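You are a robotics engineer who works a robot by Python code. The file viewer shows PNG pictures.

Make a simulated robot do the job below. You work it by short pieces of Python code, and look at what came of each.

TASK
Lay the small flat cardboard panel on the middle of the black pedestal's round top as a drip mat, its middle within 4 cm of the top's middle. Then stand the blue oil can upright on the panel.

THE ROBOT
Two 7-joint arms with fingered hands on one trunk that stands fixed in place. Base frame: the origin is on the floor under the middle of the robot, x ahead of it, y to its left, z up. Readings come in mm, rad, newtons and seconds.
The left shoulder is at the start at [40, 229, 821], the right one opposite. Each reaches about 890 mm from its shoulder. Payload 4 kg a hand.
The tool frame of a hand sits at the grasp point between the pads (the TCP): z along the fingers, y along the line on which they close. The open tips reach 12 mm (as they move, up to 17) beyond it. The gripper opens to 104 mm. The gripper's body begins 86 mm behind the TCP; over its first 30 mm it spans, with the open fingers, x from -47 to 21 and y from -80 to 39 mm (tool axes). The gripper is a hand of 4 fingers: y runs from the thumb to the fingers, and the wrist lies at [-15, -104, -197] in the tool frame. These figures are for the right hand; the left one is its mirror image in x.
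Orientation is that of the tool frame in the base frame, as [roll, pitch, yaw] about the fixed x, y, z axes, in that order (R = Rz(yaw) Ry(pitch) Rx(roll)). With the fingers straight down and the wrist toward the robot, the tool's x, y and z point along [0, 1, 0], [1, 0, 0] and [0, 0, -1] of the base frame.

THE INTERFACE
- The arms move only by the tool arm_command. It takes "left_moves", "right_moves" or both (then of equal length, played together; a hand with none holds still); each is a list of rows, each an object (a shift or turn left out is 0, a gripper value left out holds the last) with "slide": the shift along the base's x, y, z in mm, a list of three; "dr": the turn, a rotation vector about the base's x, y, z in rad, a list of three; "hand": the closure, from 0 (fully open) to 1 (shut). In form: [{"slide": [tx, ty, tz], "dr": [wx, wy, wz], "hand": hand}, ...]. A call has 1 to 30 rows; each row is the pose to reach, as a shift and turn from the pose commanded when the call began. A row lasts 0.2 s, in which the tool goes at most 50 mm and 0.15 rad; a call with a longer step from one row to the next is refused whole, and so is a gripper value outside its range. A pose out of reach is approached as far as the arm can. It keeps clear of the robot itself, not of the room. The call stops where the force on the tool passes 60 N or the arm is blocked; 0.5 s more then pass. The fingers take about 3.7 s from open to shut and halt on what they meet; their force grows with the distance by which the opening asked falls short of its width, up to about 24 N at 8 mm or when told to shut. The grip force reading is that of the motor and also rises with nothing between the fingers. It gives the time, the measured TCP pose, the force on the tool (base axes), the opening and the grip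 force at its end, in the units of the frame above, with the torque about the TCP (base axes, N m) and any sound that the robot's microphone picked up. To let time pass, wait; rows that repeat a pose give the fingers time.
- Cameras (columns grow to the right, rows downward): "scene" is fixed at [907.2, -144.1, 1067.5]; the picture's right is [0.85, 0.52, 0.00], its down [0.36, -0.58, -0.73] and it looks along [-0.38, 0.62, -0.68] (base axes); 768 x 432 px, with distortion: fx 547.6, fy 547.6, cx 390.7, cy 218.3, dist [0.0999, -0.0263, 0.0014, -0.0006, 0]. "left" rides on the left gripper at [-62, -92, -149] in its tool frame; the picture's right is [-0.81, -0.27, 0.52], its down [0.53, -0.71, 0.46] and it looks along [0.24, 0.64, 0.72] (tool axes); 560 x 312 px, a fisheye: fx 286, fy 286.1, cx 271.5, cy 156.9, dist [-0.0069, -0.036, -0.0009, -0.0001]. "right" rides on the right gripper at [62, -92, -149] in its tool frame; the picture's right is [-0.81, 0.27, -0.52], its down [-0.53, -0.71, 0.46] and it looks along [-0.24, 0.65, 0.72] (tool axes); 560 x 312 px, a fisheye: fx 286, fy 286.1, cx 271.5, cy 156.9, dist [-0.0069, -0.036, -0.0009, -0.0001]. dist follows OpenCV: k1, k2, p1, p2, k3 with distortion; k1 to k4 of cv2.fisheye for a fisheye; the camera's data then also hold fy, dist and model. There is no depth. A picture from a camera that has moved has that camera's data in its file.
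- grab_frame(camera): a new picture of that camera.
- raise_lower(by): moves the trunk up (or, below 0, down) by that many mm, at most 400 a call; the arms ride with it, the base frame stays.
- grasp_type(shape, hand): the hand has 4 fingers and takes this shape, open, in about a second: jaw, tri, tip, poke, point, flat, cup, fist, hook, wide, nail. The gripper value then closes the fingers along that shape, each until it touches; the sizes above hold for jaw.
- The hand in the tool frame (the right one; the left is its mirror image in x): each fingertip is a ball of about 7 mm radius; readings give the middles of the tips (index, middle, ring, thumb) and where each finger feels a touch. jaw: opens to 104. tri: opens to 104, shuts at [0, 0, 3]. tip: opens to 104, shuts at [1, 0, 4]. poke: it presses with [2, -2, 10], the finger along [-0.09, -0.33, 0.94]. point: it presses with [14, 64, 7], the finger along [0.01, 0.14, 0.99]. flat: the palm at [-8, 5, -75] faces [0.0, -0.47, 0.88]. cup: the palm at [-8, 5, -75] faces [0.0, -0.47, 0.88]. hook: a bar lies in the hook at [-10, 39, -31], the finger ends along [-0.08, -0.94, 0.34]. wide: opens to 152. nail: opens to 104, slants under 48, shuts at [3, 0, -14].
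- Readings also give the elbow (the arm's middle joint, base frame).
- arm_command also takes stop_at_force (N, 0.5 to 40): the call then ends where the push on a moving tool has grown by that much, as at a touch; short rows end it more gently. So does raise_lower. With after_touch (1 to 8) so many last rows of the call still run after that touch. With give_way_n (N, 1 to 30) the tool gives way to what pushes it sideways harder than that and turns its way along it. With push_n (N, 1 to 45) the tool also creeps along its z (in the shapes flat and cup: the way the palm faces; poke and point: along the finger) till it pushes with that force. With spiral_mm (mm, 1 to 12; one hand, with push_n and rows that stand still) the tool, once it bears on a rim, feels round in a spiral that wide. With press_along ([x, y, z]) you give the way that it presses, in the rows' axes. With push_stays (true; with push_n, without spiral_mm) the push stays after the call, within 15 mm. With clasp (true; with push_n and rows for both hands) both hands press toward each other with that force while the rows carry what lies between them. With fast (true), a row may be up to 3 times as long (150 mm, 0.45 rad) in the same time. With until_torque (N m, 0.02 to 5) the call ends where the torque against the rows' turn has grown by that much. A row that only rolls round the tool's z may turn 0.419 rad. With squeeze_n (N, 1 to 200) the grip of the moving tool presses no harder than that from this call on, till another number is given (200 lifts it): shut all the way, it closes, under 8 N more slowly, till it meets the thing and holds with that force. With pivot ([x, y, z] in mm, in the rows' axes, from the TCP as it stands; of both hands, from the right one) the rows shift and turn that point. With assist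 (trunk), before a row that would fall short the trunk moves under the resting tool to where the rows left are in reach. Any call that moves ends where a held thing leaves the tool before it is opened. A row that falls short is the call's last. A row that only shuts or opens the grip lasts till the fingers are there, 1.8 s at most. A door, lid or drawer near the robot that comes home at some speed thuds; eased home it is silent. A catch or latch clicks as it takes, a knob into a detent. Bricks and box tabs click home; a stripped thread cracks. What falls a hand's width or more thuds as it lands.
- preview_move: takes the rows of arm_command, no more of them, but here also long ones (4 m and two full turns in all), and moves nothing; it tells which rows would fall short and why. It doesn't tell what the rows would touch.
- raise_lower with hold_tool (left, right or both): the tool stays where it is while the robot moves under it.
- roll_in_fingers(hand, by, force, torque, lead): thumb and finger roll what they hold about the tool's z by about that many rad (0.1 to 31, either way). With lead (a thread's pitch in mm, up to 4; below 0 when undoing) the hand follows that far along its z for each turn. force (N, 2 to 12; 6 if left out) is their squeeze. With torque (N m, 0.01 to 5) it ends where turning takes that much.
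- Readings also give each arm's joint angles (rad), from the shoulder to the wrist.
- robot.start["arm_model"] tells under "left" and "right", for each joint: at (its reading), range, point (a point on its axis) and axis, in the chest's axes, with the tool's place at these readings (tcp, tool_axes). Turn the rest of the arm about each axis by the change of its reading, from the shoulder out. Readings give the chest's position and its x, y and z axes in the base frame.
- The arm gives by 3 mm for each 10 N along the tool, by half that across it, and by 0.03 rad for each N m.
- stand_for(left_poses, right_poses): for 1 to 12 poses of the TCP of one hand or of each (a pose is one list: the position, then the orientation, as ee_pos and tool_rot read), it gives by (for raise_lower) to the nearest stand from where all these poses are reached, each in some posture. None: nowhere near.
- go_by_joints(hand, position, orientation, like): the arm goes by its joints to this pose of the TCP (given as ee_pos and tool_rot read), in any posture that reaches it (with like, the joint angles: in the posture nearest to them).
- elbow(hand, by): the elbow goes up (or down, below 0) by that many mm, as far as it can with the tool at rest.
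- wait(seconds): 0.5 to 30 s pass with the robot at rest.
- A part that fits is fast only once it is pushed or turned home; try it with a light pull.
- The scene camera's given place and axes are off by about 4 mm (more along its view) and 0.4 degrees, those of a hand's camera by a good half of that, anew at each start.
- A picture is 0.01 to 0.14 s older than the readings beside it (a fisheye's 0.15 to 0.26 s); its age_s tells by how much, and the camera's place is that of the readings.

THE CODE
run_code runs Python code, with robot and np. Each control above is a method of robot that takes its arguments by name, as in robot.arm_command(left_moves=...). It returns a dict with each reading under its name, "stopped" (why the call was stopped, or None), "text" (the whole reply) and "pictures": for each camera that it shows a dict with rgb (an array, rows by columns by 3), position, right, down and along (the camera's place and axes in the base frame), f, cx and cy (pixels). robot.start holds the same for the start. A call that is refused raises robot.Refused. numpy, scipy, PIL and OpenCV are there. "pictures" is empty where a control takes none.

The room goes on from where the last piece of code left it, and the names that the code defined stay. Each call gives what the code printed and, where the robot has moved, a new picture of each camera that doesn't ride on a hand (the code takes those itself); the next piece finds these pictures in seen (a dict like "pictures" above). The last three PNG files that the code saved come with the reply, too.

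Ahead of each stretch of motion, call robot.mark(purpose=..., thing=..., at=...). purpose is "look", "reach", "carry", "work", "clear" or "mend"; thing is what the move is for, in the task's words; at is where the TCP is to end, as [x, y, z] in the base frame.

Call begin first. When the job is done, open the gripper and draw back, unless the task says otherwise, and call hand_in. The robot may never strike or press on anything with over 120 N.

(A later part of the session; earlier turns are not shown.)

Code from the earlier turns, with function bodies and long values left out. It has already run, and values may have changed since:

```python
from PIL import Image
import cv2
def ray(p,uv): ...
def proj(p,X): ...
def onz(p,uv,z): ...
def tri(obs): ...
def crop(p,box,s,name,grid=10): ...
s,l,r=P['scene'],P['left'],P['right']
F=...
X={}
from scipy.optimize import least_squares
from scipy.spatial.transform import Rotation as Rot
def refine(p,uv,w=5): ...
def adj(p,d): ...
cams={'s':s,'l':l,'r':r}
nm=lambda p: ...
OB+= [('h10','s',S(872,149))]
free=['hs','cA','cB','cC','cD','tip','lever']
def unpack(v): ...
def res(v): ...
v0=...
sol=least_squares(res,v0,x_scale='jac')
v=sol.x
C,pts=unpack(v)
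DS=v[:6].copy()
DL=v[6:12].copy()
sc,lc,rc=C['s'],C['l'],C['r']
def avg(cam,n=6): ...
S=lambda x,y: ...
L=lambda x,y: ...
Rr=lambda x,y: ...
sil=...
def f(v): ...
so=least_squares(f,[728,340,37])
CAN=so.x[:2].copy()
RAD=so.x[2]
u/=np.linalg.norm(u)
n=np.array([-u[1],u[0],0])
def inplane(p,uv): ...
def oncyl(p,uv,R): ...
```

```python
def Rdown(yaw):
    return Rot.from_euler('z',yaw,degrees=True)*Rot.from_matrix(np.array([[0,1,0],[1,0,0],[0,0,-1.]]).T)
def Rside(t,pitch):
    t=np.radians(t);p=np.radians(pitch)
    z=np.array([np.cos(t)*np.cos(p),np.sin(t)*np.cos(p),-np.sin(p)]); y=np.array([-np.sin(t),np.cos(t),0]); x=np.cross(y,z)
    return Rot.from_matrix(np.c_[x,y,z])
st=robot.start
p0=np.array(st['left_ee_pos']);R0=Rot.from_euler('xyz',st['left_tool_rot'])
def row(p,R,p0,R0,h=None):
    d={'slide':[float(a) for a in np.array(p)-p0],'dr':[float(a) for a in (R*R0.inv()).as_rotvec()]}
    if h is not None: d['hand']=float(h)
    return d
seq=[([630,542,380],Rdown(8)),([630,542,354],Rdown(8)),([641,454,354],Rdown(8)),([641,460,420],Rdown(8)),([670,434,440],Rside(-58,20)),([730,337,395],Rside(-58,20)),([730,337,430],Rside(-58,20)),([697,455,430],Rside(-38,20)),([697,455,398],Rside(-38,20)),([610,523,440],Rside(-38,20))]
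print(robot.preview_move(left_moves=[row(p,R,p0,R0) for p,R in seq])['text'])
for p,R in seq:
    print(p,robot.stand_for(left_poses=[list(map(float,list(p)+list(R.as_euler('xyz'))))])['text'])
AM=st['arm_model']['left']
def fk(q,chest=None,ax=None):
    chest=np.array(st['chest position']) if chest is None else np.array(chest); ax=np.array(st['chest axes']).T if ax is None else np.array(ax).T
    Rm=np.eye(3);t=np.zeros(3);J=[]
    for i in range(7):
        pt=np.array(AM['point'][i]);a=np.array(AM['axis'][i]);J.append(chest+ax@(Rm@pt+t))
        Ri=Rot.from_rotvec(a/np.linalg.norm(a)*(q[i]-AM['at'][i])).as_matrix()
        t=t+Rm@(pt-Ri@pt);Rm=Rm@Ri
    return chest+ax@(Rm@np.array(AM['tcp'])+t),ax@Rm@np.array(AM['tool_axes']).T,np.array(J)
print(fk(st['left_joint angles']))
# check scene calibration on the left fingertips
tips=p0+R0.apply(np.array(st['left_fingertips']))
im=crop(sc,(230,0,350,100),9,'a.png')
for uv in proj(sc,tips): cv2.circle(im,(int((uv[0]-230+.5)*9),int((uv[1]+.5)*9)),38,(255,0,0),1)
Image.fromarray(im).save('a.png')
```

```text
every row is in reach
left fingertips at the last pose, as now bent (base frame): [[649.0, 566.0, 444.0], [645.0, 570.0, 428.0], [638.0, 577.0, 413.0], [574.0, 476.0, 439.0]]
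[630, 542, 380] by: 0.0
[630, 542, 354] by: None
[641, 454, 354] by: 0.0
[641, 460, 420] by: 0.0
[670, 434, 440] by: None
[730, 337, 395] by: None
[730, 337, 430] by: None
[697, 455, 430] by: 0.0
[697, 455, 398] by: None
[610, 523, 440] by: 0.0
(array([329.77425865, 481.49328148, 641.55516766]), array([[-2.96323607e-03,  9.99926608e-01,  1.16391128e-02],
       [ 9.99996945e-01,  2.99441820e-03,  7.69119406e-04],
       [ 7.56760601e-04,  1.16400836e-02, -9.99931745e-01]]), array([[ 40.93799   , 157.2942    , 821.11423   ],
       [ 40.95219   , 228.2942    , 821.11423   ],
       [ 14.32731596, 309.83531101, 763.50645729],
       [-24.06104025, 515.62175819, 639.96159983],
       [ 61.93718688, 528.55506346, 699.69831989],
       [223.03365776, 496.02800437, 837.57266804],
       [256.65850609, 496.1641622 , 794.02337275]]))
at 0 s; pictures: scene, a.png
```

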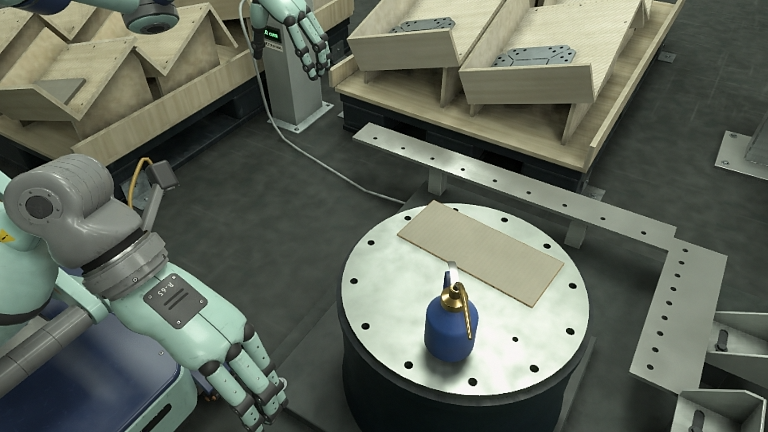

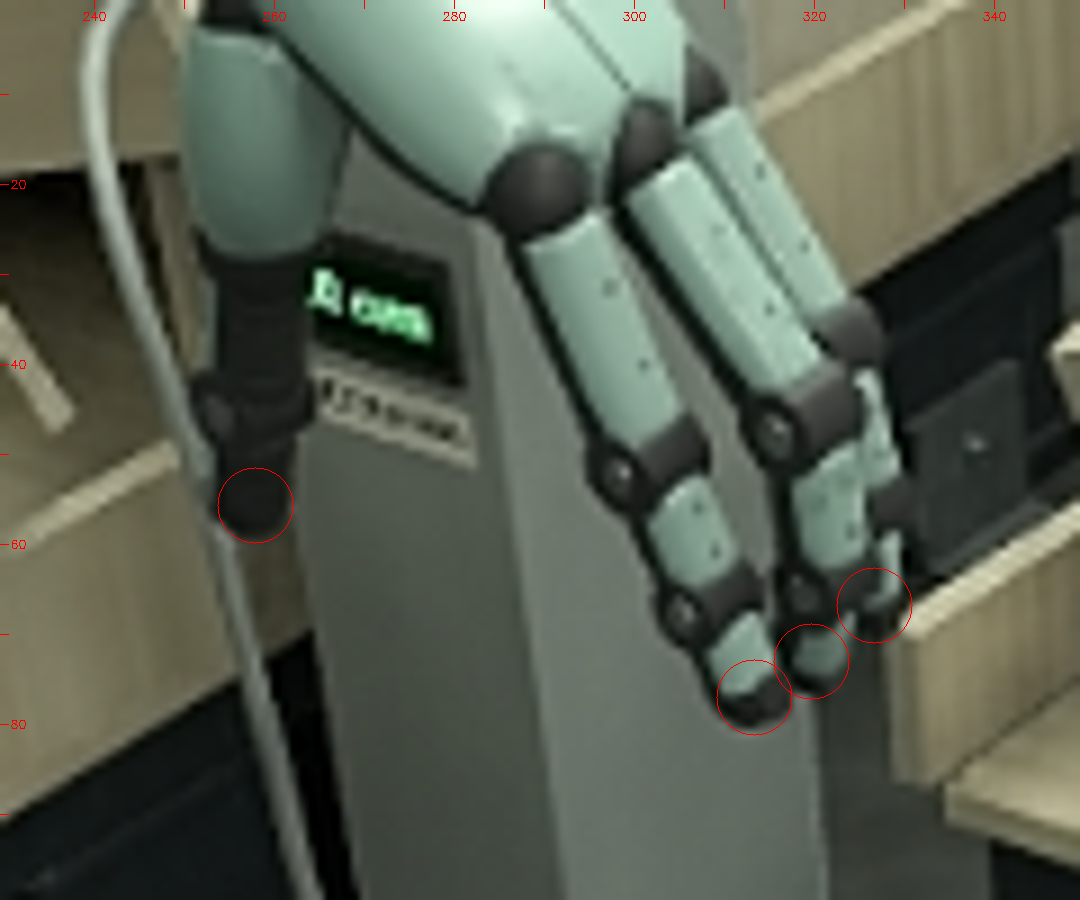

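```python
def totool(p,pos,R,mirror=False):
    q=dict(p);M=np.diag([-1,1,1.]) if mirror else np.eye(3)
    q['position']=M@R.inv().apply(np.array(p['position'])-pos)
    for k in('right','down','along'): q[k]=M@R.inv().apply(np.array(p[k]))
    return q
pr=np.array(st['right_ee_pos']);RR=Rot.from_euler('xyz',st['right_tool_rot'])
sL=totool(sc,p0,R0); sR=totool(sc,pr,RR,True); hL=totool(lc,p0,R0); hR=totool(rc,pr,RR,True)
A=lambda x,y:(230+x/9-.5,y/9-.5); B=lambda x,y:(80+x/4-.5,150+y/4-.5)
print('MCP idx',tri([(sL,A(537,195)),(sR,B(668,730))]))
print('MCP mid',tri([(sL,A(648,150)),(sR,B(612,812))]))
print('PIP idx',tri([(sL,A(648,462)),(sR,B(750,882))]))
print('PIP mid',tri([(sL,A(802,415)),(sR,B(740,975))]))
def rect(p,x,s=4):
    ys=np.arange(-110,90,1/s);zs=np.arange(-150,25,1/s);Y,Z=np.meshgrid(ys,zs)
    uv=proj(p,np.c_[np.full(Y.size,x),Y.ravel(),Z.ravel()]).reshape(*Y.shape,2).astype(np.float32)
    im=cv2.remap(p['rgb'],uv[...,0],uv[...,1],cv2.INTER_CUBIC); im=(255*(im/255.)**.55).astype(np.uint8)
    for y in range(-100,90,20):
        cv2.line(im,((y+110)*s,0),((y+110)*s,im.shape[0]),(255,120,120),1); cv2.putText(im,str(y),((y+110)*s,12),0,.4,(255,0,0))
    for z in range(-140,25,20):
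        cv2.line(im,(0,(z+150)*s),(im.shape[1],(z+150)*s),(255,120,120),1); cv2.putText(im,str(z),(0,(z+150)*s),0,.4,(255,0,0))
    return im
Image.fromarray(np.hstack([rect(hL,-10),rect(hR,-10)])).save('a.png')
Image.fromarray(rect(sL,-10)).save('b.png')
```

```text
MCP idx (array([-12.0764277 ,  28.75107677, -81.93737916]), [0.8, 0.8])
MCP mid (array([ 10.11186359,  34.08449642, -83.03190248]), [1.3, 1.3])
PIP idx (array([-10.354752  ,  45.09464156, -38.87941813]), [0.1, 0.1])
PIP mid (array([ 10.4317858 ,  61.66377177, -43.65328161]), [0.7, 0.7])
at 0 s; pictures: a.png, b.png
```

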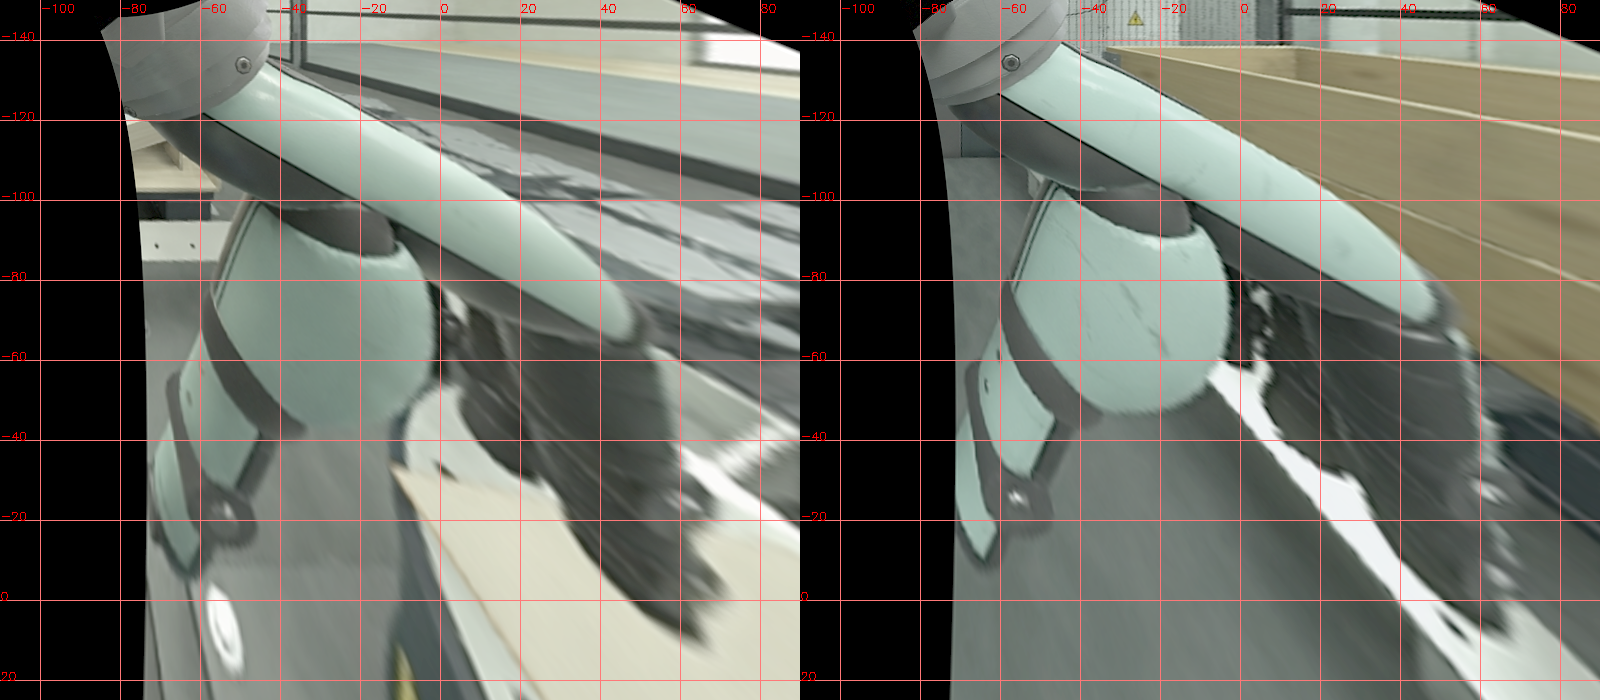

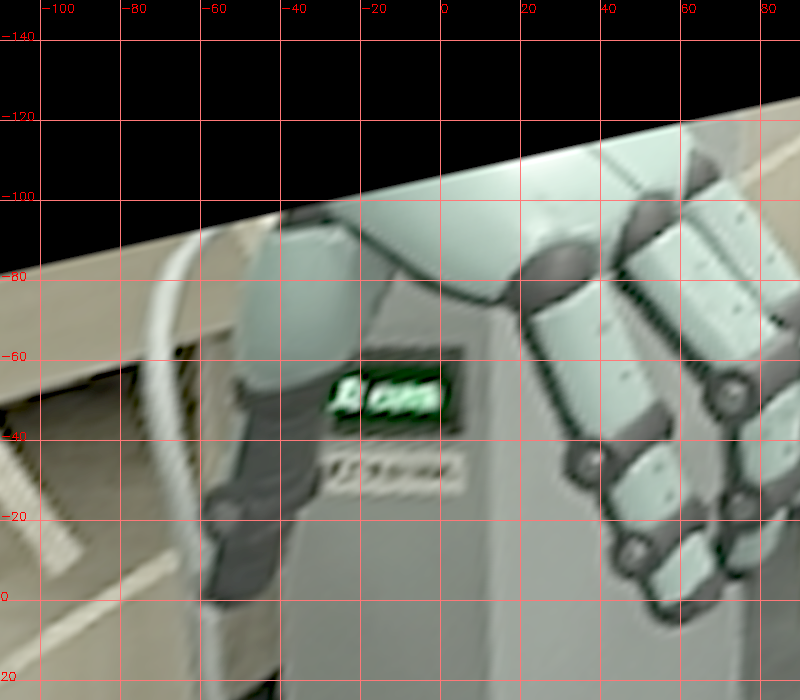

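```python
from scipy.interpolate import CubicSpline
from scipy.spatial.transform import Slerp
CP=p0.copy(); CR=R0
def show(o):
    print('t',o['clock'],'stopped',o['stopped'])
    for k in o:
        if k.startswith('left_') or 'sound' in k or 'trunk' in k or 'chest p' in k: print(' ',k,o[k])
def path(way,R1,n,h0=None,h1=None):
    W=np.array([CP]+[np.array(w,float) for w in way]); d=np.r_[0,np.cumsum(np.linalg.norm(np.diff(W,axis=0),axis=1))]; d/=d[-1]
    cs=CubicSpline(d,W,bc_type='natural'); sl=Slerp([0,1],Rot.concatenate([CR,R1])); rows=[]
    for i in range(1,n+1):
        a=min(1.,(1-np.cos(np.pi*i/n))/2)
        rows.append(row(cs(a),sl(a),CP,CR,None if h1 is None else h0+(h1-h0)*i/n))
    return rows
def Rpress(yaw): return Rot.from_euler('z',yaw,degrees=True)*Rot.from_euler('y',-0.012)*Rdown(0)
tgt=np.array([623,541,364.]);R1=Rpress(10)
rows=path([[520,520,500],tgt],R1,15)
print(max(np.linalg.norm(np.diff([r_['slide'] for r_ in rows],axis=0),axis=1)))
pv=robot.preview_move(left_moves=rows)['text'];print(pv)
assert 'every row' in pv
robot.mark(purpose='reach',thing='small flat cardboard panel',at=[623,541,354])
robot.grasp_type(shape='tri',hand='left')
o=robot.arm_command(left_moves=rows); CP=tgt;CR=R1; show(o)
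def handcam():
    g=robot.grab_frame(camera='left'); p=g['pictures']['left']; q=dict(p)
    Rn=np.array([p['right'],p['down'],p['along']]).T; Ro=np.array([l['right'],l['down'],l['along']]).T; M=Rn@Ro.T
    return adj(p,np.r_[M@DL[:3],M@DL[3:]])
h=handcam(); crop(h,(0,0,560,312),2,'a.png',grid=20)
```

```text
41.90929928396408
every row is in reach
left fingertips at the last pose, as now bent (base frame): [[680.0, 546.0, 361.0], [678.0, 563.0, 360.0], [676.0, 580.0, 364.0], [564.0, 531.0, 361.0]]
t 4.9 stopped None
  left_ee_pos [623.2, 541.1, 362.3]
  left_tool_rot [3.134, -0.003, 1.743]
  left_force [-0.7, -0.7, 0.2]
  left_moment [0.03, 0.0, -0.01]
  left_gripper_width 102.2
  left_grip_force 0.0
  left_shape tri
  left_fingertips [[-7.8, 58.6, 3.3], [8.5, 59.5, 3.5], [25.3, -6.1, -55.6], [-0.3, -59.8, 2.2]]
  left_joint angles [0.567, 0.716, -0.276, 0.941, 0.789, -0.826, -0.068]
  left_elbow [208.4, 446.5, 613.2]
  trunk travel left (down, up) [-27.0, 480.0]
  chest position [12.1, -0.6, 820.8]
at 5 s; pictures: scene, a.png
```

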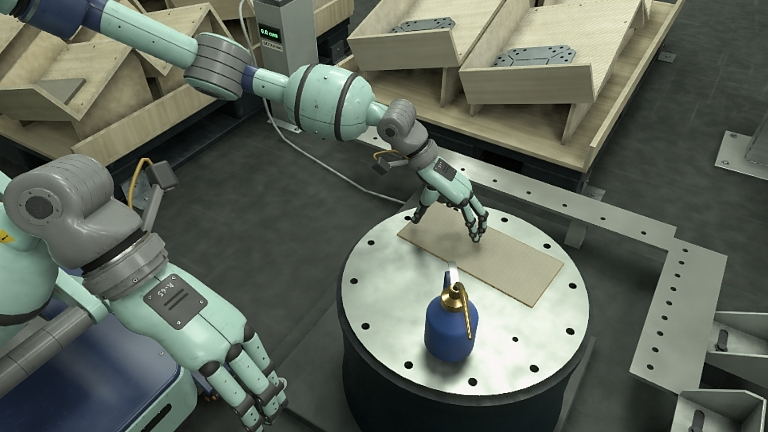

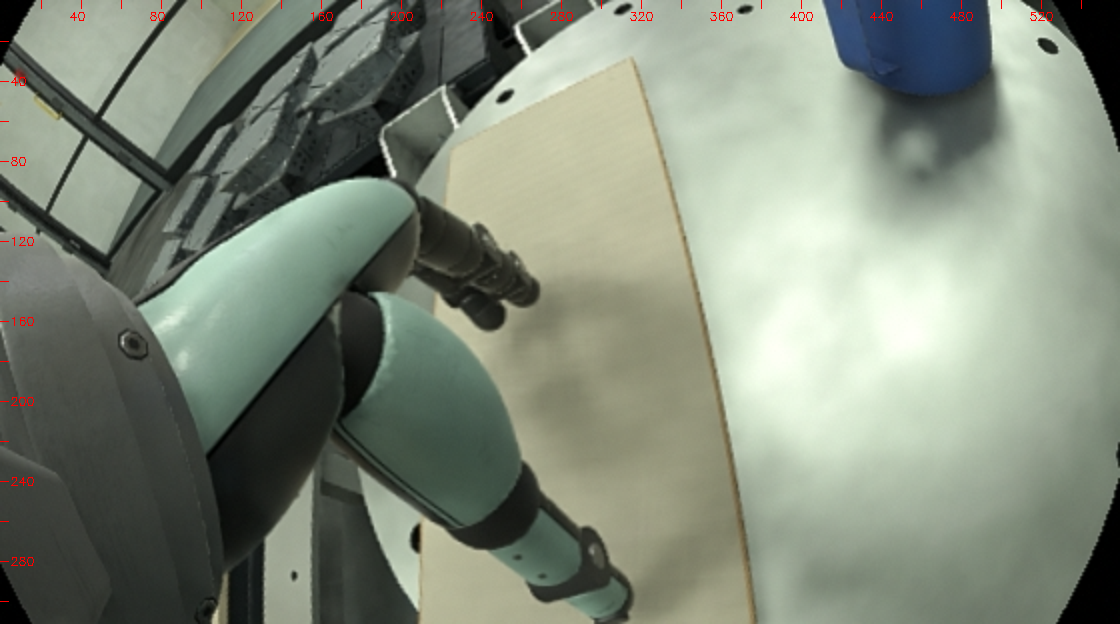

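```python
robot.mark(purpose='reach',thing='small flat cardboard panel',at=[623,541,353])
o=robot.arm_command(left_moves=[{'slide':[0,0,-z]} for z in (3,6,8,10,12,14,16)],stop_at_force=3); show(o); print(o['text'][-600:])
def scene(n=1): return adj(avg('scene',n),DS)
sN=scene(); crop(sN,(370,130,580,320),5,'a.png')
```

```text
t 7.0 stopped stopped in row 7 (left hand): the force on the tool changed by as much as was asked; the commanded pose now lies on the row's line, as far along as the tool got
  left_ee_pos [622.2, 541.1, 351.6]
  left_tool_rot [3.13, -0.004, 1.744]
  left_force [-0.5, 0.0, 0.7]
  left_moment [0.02, -0.01, 0.0]
  left_gripper_width 101.8
  left_grip_force 0.0
  left_shape tri
  left_fingertips [[-7.8, 58.6, 3.3], [8.0, 59.2, 4.2], [25.3, -6.1, -55.6], [-0.3, -59.8, 2.2]]
  left_touch [None, [11.8, 62.6, 12.8], None, None]
  left_joint angles [0.569, 0.7, -0.278, 0.908, 0.791, -0.796, -0.087]
  left_elbow [209.0, 447.1, 609.3]
  trunk travel left (down, up) [-27.0, 480.0]
  chest position [12.1, -0.6, 820.8]
: jaw
right_fingertips: [[6.0, 57.4, 2.5], [-10.8, 59.6, 4.0], [-27.5, 60.1, 0.1], [0.0, -59.4, 1.6]]
right_joint angles: [0.958, -0.007, -0.778, 1.473, 0.208, -1.693, 0.784]
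right_elbow: [335.6, -204.9, 642.2]
left joints allow a turn about the tool's z of: [0.349, -1.396]
trunk travel left (down, up): [-27.0, 480.0]
chest position: [12.1, -0.6, 820.8]
chest axes: [[0.9999, 0.0, -0.0136], [0.0, 1.0, -0.0001], [0.0136, 0.0001, 0.9999]]
stopped in row 7 (left hand): the force on the tool changed by as much as was asked; the commanded pose now lies on the row's line, as far along as the tool got
at 7 s; pictures: scene, a.png
```

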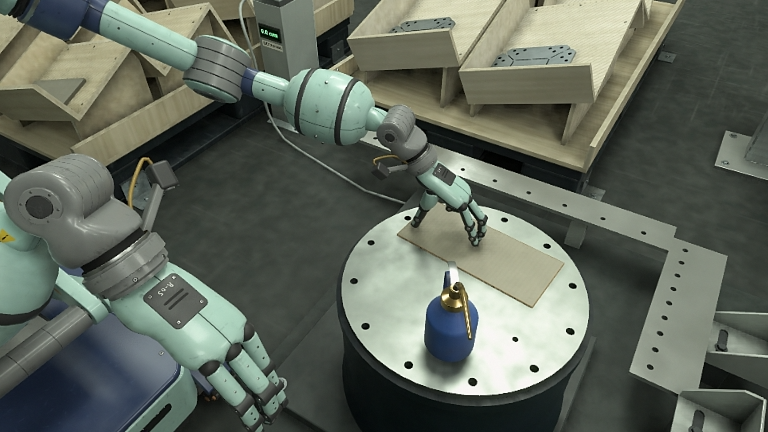

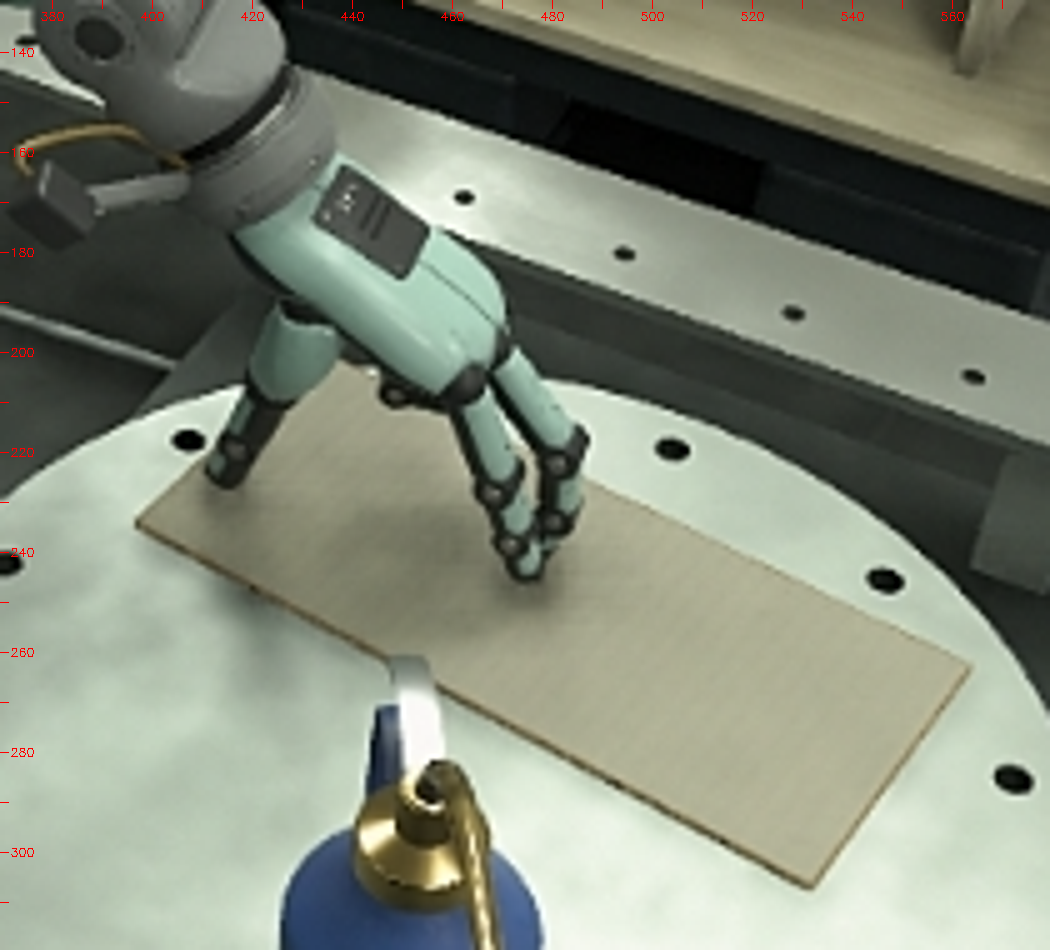

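```python
TOUCH=o
robot.mark(purpose='carry',thing='small flat cardboard panel',at=[634,455,350])
n=15
rows=[{'slide':[0,0,0]}]+[{'slide':[float(11*a),float(-86*a),0]} for a in (1-np.cos(np.pi*np.arange(1,n+1)/n))/2]
o=robot.arm_command(left_moves=rows,push_n=6); show(o); print(o['text'][-300:])
sN=scene(2); crop(sN,(330,170,600,410),5,'a.png')
h=handcam(); crop(h,(0,0,560,312),2,'b.png',grid=20)
```

```text
t 10.7 stopped None
  left_ee_pos [633.3, 455.2, 348.3]
  left_tool_rot [3.125, -0.004, 1.748]
  left_force [-0.7, 0.5, 3.7]
  left_moment [0.13, -0.27, 0.07]
  left_gripper_width 96.4
  left_grip_force 0.2
  left_shape tri
  left_fingertips [[-7.8, 58.6, 3.3], [6.4, 56.3, 3.9], [25.3, -6.1, -55.6], [-0.3, -59.8, 2.2]]
  left_touch [None, [11.5, 59.3, 11.9], None, None]
  left_joint angles [0.504, 0.62, -0.307, 1.119, 0.562, -0.867, 0.192]
  left_elbow [203.5, 419.6, 586.0]
  trunk travel left (down, up) [-27.0, 480.0]
  chest position [11.8, -0.7, 820.8]
0.778, 1.473, 0.208, -1.693, 0.784]
right_elbow: [335.6, -204.9, 642.2]
left joints allow a turn about the tool's z of: [0.873, -1.396]
trunk travel left (down, up): [-27.0, 480.0]
chest position: [11.8, -0.7, 820.8]
chest axes: [[0.9999, 0.0, -0.0133], [0.0, 1.0, 0.0001], [0.0133, -0.0001, 0.9999]]
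at 13 s; pictures: scene, a.png, b.png
```

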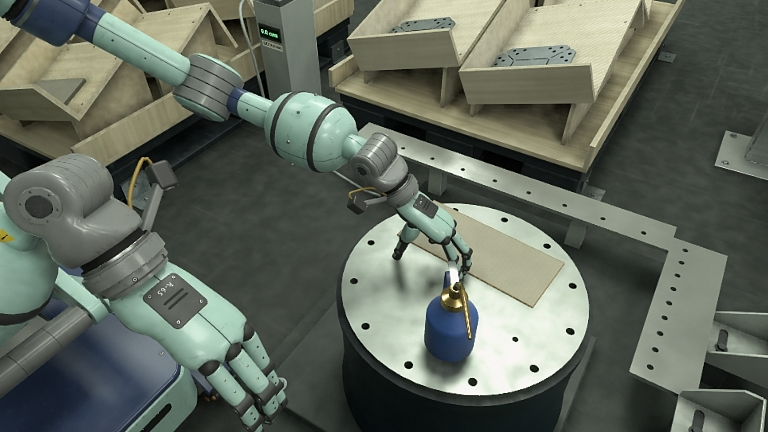

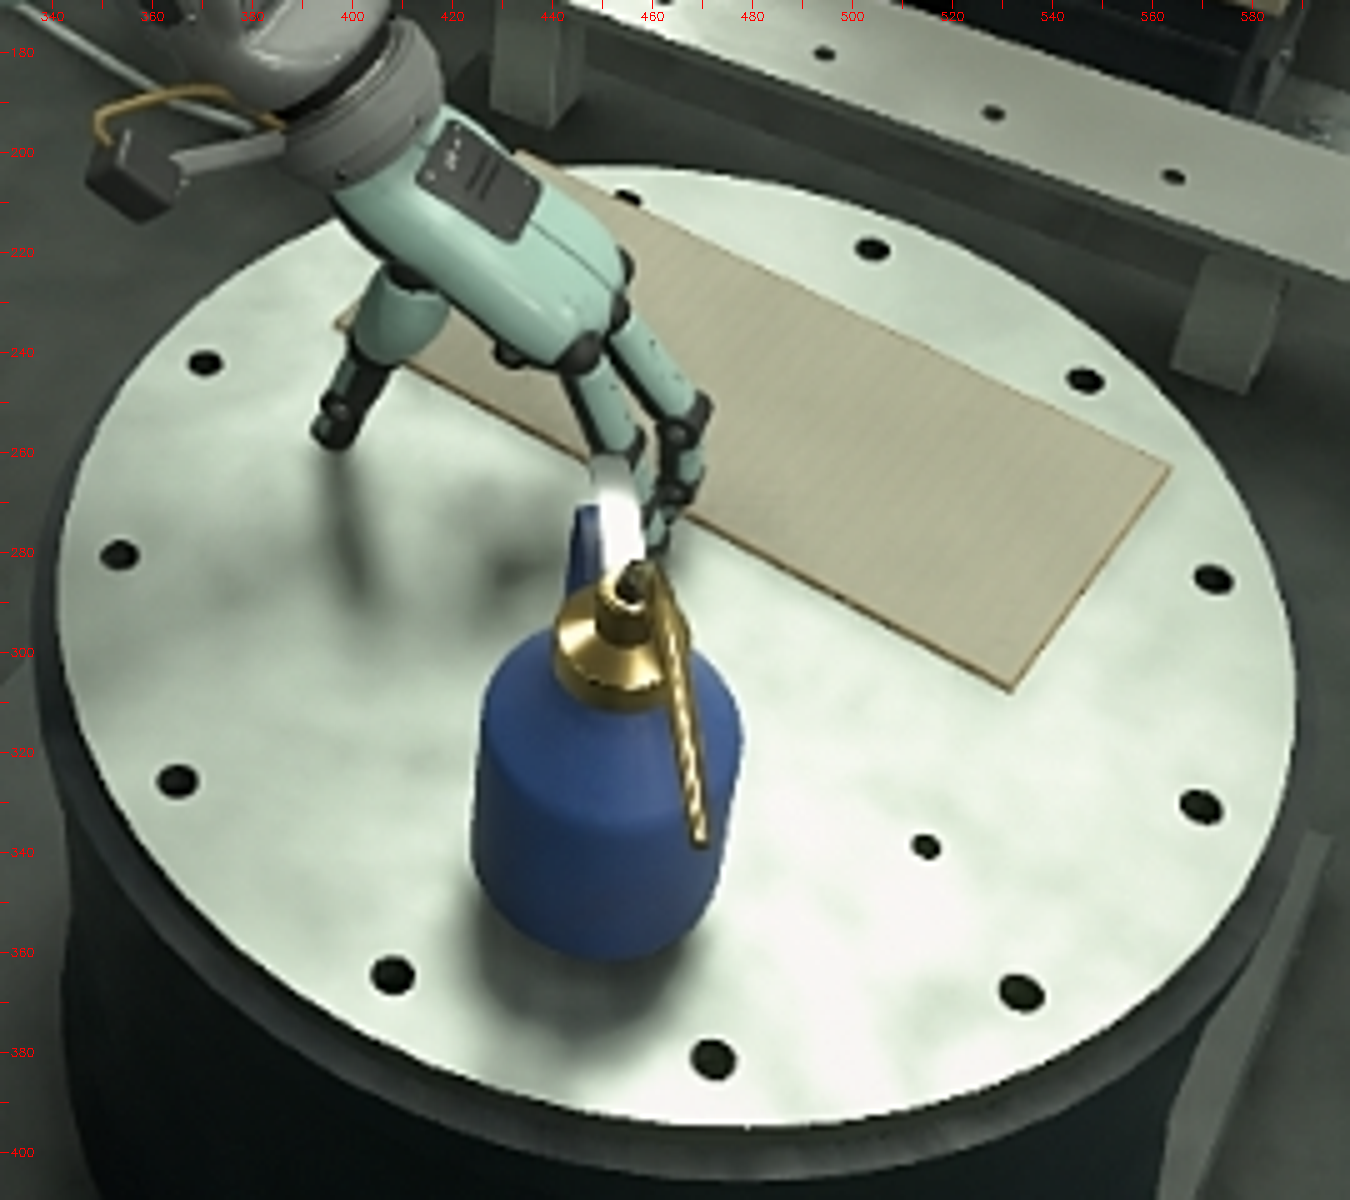

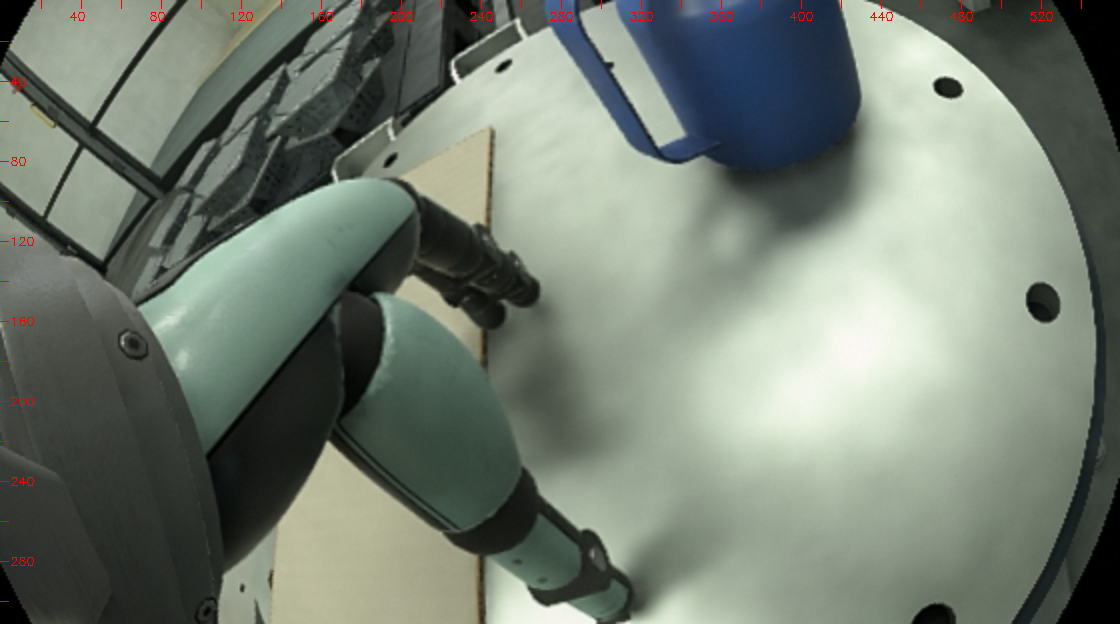

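```python
g=robot.grab_frame(camera='left'); l2=g['pictures']['left']; show(g) if 'clock' in g else None
def Mrel(p): return np.array([p['right'],p['down'],p['along']]).T@np.array([l['right'],l['down'],l['along']])
OB2=OB+[('h7','m',refine(l2,(251.5,32.5),6)),('h8','m',refine(l2,(195,79.5),5)),('h3','m',refine(l2,(474,43),9)),('h2','m',refine(l2,(521,150.5),12)),('cD','m',(245.3,63))]
def unpack2(v):
    C,pts=unpack(v); M=Mrel(l2); C['m']=adj(l2,np.r_[M@v[6:9],M@v[9:12]]+v[-6:]); return C,pts
def res2(v):
    C,pts=unpack2(v); out=[]
    for k,c,uv in OB2:
        if k in pts: out+=list((proj(C[c],pts[k])[0]-uv)/((0.25 if c!='m' else .5) if k[0]=='h' else .6 if k[0]=='c' else 1.5))
    out+=list(v[:3]/3.5)+list(v[3:6]/np.radians(.35))
    for o_ in(6,12): out+=list(v[o_:o_+3]/2)+list(v[o_+3:o_+6]/np.radians(.25))
    out+=list(v[-6:-3]/1.)+list(v[-3:]/.002)+[(v[20]-336.5)/1.5]
    return np.array(out)
so=least_squares(res2,np.r_[sol.x,np.zeros(6)],x_scale='jac'); v2=so.x; C2,pts2=unpack2(v2); print(so.cost)
for i in range(3): print(v2[6*i:6*i+3].round(1),np.degrees(v2[6*i+3:6*i+6]).round(2))
print(v2[18:23],v2[-6:])
for k in free: print(k,pts2[k].round(1))
for k,c,uv in OB2[-5:]: print(k,c,(proj(C2[c],pts2[k])[0]-uv).round(2),end='; ')
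print([round(float(np.linalg.norm(onz(C2['s'],(330+x/5-.5,190+y/5-.5),v2[20])[:2]-v2[18:20])),1) for x,y in [(57,490),(750,1026),(1296,600),(630,66),(900,112)]])
```

```text
5609.977506202812
[ 31.4 -24.2  28. ] [ 0.44 -0.46 -0.6 ]
[-15.4  36.1 -18.5] [-2.79 -4.07 -3.07]
[ 15.3 -11.1   4.6] [-0.46 -1.12 -0.51]
[727.9780554  451.38721963 340.00455788 194.90760367   2.61400953] [-2.57358913e+01  1.29923988e+01 -7.27770064e+00  2.31983401e-02
 -3.18427259e-02 -9.59303387e-02]
hs [852.8 381.  350.2]
cA [563.9 498.5 338.8]
cB [579.9 621.2 342.3]
cC [867.7 581.1 350.6]
cD [851.8 473.5 329.2]
tip [825.6 223.7 526.2]
lever [726.8 383.3 458.1]
h7 m [-2.94 -5.76]; h8 m [ 2.19 -8.55]; h3 m [23.61 -3.28]; h2 m [-16.75   7.38]; cD m [ 0.35 -5.13]; [216.5, 215.9, 216.5, 216.7, 221.6]
at 15 s; pictures: none, as the robot has not moved
```

```python
M=Mrel(l2); hm=adj(l2,np.r_[M@DL[:3],M@DL[3:]])
print({k:proj(hm,pts[k])[0].round(1).tolist() for k in ['h2','h3','h4','h7','h8','cD']})
OB2=OB+[(min(pts,key=lambda k:np.linalg.norm(proj(hm,pts[k])[0]-uv)),c,uv) for _,c,uv in OB2[-5:]]; print(OB2[-5:])
so=least_squares(res2,np.r_[sol.x,np.zeros(6)],x_scale='jac'); v2=so.x; C2,pts2=unpack2(v2); print(so.cost)
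for i in range(3): print(v2[6*i:6*i+3].round(1),np.degrees(v2[6*i+3:6*i+6]).round(2))
print(v2[18:23],v2[-6:])
for k in free: print(k,pts2[k].round(1))
for k,c,uv in OB2[-5:]: print(k,c,(proj(C2[c],pts2[k])[0]-uv).round(2),end='; ')
print([round(float(np.linalg.norm(onz(C2['s'],(330+x/5-.5,190+y/5-.5),v2[20])[:2]-v2[18:20])),1) for x,y in [(57,490),(750,1026),(1296,600),(630,66)]])
```

```text
{'h2': [465.3, 318.8], 'h3': [522.6, 153.4], 'h4': [474.6, 43.8], 'h7': [250.3, 33.0], 'h8': [193.3, 80.6], 'cD': [243.9, 62.9]}
[('h7', 'm', (np.float64(251.66648758457433), np.float64(32.5422997498447))), ('h8', 'm', (np.float64(194.8590692755156), np.float64(79.68164992067689))), ('h4', 'm', (np.float64(473.94770103592526), np.float64(43.63800068223846))), ('h3', 'm', (np.float64(521.2106027570164), np.float64(151.3055046583468))), ('cD', 'm', (245.3, 63))]
11.47530256571214
[1.6 1.2 2. ] [ 0.36 -0.23 -0.36]
[-2.1  0.2  1. ] [-0.27  0.03 -0.19]
[ 1.9 -0.3 -2.6] [-0.24  0.23 -0.05]
[699.22813763 455.89986244 337.07587706 188.54851337   2.61631939] [-4.70133796e-01  4.60828503e-01  2.84818715e-03  1.82248855e-04
  2.66408230e-04  7.28809417e-04]
hs [819.4 395.4 337.2]
cA [541.7 497.8 340.1]
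cB [555.5 621.8 340.6]
cC [834.5 590.3 340.6]
cD [820.  467.1 340.9]
tip [796.3 232.8 521.4]
lever [699.9 387.8 455.1]
h7 m [-0.12  0.07]; h8 m [-0.02  0.13]; h4 m [-0.04 -0.05]; h3 m [0.06 0.07]; cD m [ 0.04 -0.1 ]; [209.9, 209.3, 209.7, 210.5]
at 15 s; pictures: none, as the robot has not moved
```

```python
DS=v2[:6].copy(); DL=v2[6:12].copy(); DR=v2[12:18].copy(); TOP=v2[18:21].copy()
CP=np.array([634,455,349.])
tgt=np.array([590,568,372.]);R1=Rdown(30)
rows=path([[632,460,366],[615,505,382],tgt],R1,9)
print([np.round(CP+r_['slide']).tolist() for r_ in rows])
pv=robot.preview_move(left_moves=rows+[row([590,568,326],R1,CP,CR)])['text'];print(pv)
assert 'every row' in pv
robot.mark(purpose='mend',thing='small flat cardboard panel',at=tgt.tolist())
o=robot.arm_command(left_moves=rows); CP=tgt;CR=R1
o=robot.grasp_type(shape='flat',hand='left'); show(o)
def tipsof(o): return np.array(o['left_ee_pos'])+Rot.from_euler('xyz',o['left_tool_rot']).apply(np.array(o['left_fingertips']))
print(tipsof(o).round(1))
sN=scene(); crop(sN,(350,110,580,320),5,'a.png')
h=handcam(); crop(h,(0,0,560,312),2,'b.png',grid=20)
```

```text
[[634.0, 456.0, 353.0], [632.0, 459.0, 365.0], [628.0, 471.0, 376.0], [620.0, 492.0, 382.0], [610.0, 517.0, 382.0], [602.0, 538.0, 379.0], [596.0, 554.0, 375.0], [591.0, 564.0, 373.0], [590.0, 568.0, 372.0]]
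every row is in reach
left fingertips at the last pose, as now bent (base frame): [[644.0, 590.0, 320.0], [636.0, 606.0, 319.0], [571.0, 586.0, 378.0], [537.0, 538.0, 321.0]]
t 20.6 stopped None
  left_ee_pos [589.8, 569.3, 369.4]
  left_tool_rot [-3.14, 0.002, 2.096]
  left_force [0.0, 0.1, -0.1]
  left_moment [-0.01, 0.0, 0.01]
  left_gripper_width 95.9
  left_grip_force 0.1
  left_shape flat
  left_fingertips [[-10.5, 92.4, -19.2], [11.3, 101.1, -13.8], [32.2, 90.1, -15.4], [-46.5, 53.7, -45.9]]
  left_joint angles [0.435, 0.728, -0.164, 1.129, 0.473, -0.955, 0.435]
  left_elbow [179.1, 454.2, 598.9]
  trunk travel left (down, up) [-27.0, 480.0]
  chest position [12.1, -0.6, 820.8]
[[675.  606.6 388.5]
 [671.6 629.8 383. ]
 [651.6 642.4 384.6]
 [659.6 556.1 415.3]]
at 21 s; pictures: scene, a.png, b.png
```

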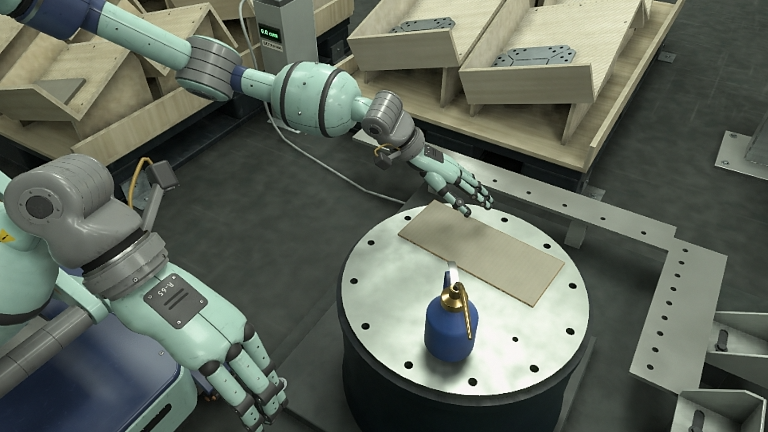

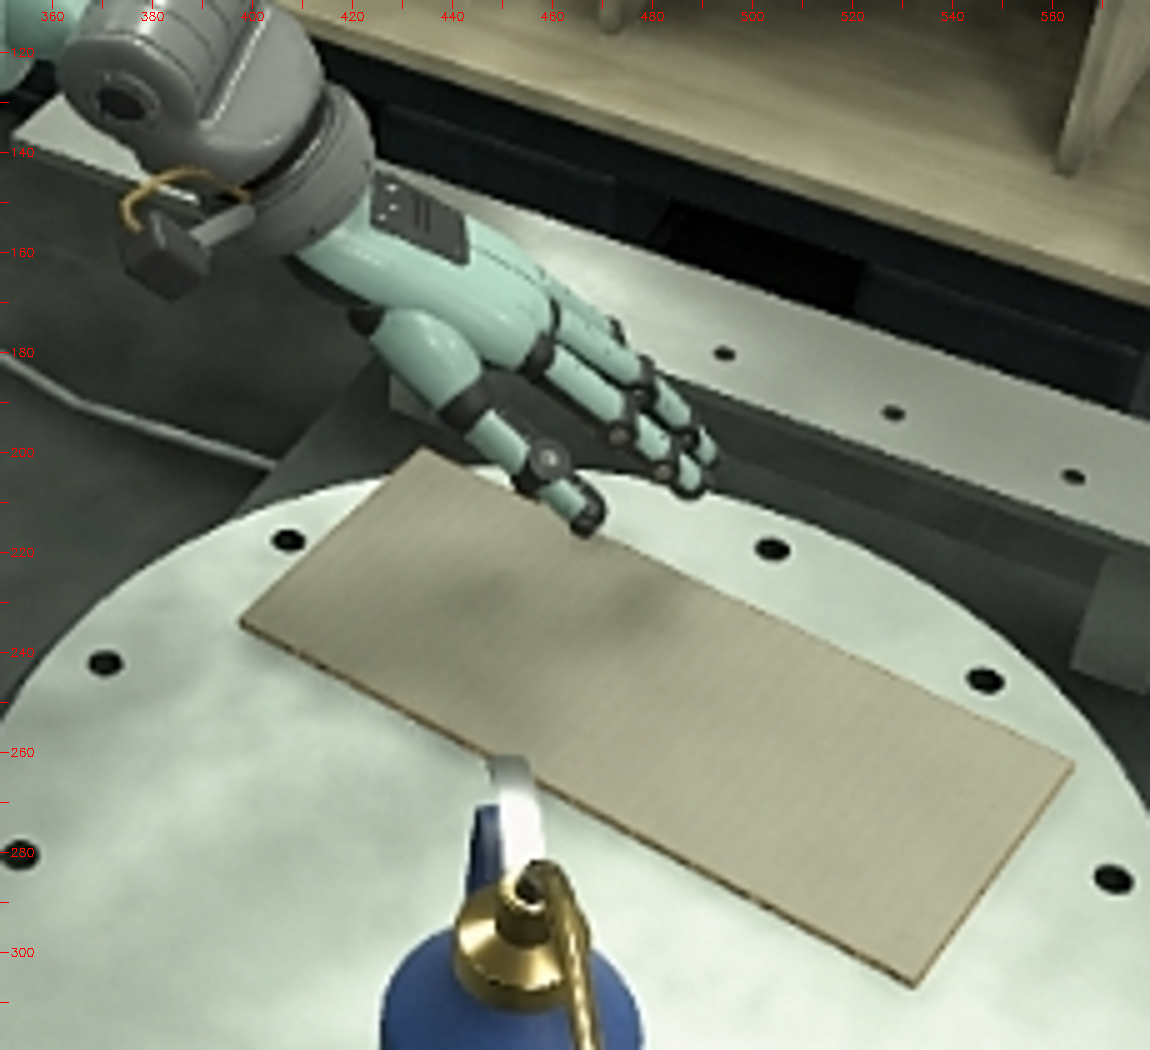

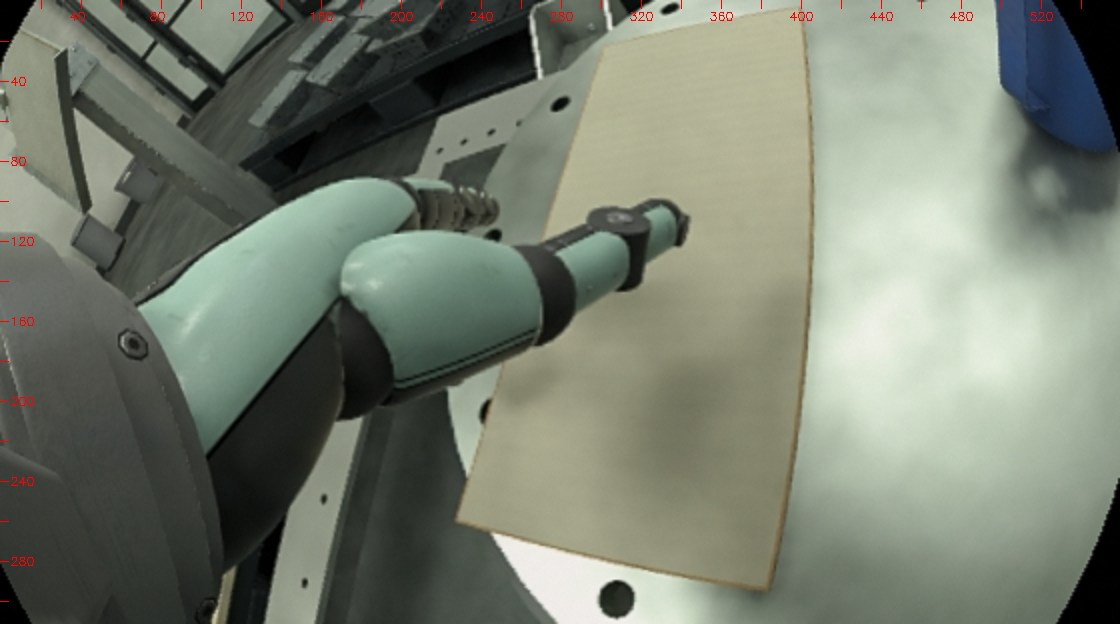

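```python
ft=np.array(o['left_fingertips'])
R1=Rot.from_euler('z',30,degrees=True)*Rot.from_euler('y',5,degrees=True)*Rot.from_euler('x',3,degrees=True)*Rdown(0)
tgt=np.array([685,621,344+9.])-R1.apply(ft[1]); print(tgt,(tgt+R1.apply(ft)).round(1))
rows=path([tgt],R1,4)
pv=robot.preview_move(left_moves=rows+[row(tgt-[0,0,12],R1,CP,CR)])['text'];print(pv)
assert 'every row' in pv
robot.mark(purpose='reach',thing='small flat cardboard panel',at=(tgt-[0,0,8]).round().tolist())
o=robot.arm_command(left_moves=rows); CP=tgt;CR=R1; print(o['left_ee_pos'],tipsof(o).round(1))
o=robot.arm_command(left_moves=[{'slide':[0,0,-z]} for z in (2,4,6,7.5,9,10.5,12)],stop_at_force=2); show(o); print(tipsof(o).round(1))
sN=scene(); crop(sN,(380,150,580,320),6,'a.png')
h=handcam(); crop(h,(0,0,560,312),2,'b.png',grid=20)
```

```text
[601.97432233 560.86883508 347.49365335] [[688.8 597.8 358. ]
 [685.  621.  353. ]
 [665.3 633.6 356.6]
 [676.  547.2 386.1]]
every row is in reach
left fingertips at the last pose, as now bent (base frame): [[688.0, 597.0, 343.0], [684.0, 621.0, 339.0], [665.0, 634.0, 343.0], [675.0, 548.0, 372.0]]
[601.0, 559.8, 345.8] [[692.1 596.9 361.7]
 [688.7 622.3 356.7]
 [672.3 636.  362.1]
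 [674.3 552.4 385.3]]
t 23.5 stopped None
  left_ee_pos [601.6, 561.3, 333.8]
  left_tool_rot [-3.055, -0.054, 2.093]
  left_force [-0.1, -0.9, 0.0]
  left_moment [-0.01, 0.0, 0.01]
  left_gripper_width 95.9
  left_grip_force 0.0
  left_shape flat
  left_fingertips [[-12.2, 95.6, -25.1], [11.2, 105.8, -19.6], [31.5, 98.1, -23.3], [-40.6, 56.0, -46.9]]
  left_joint angles [0.581, 0.644, -0.243, 0.885, 0.431, -0.935, 0.363]
  left_elbow [216.7, 428.2, 604.2]
  trunk travel left (down, up) [-27.0, 480.0]
  chest position [12.1, -0.6, 820.8]
[[692.6 598.5 349.9]
 [689.1 623.9 344.8]
 [672.8 637.6 350.2]
 [674.8 554.1 373.4]]
at 24 s; pictures: scene, a.png, b.png
```

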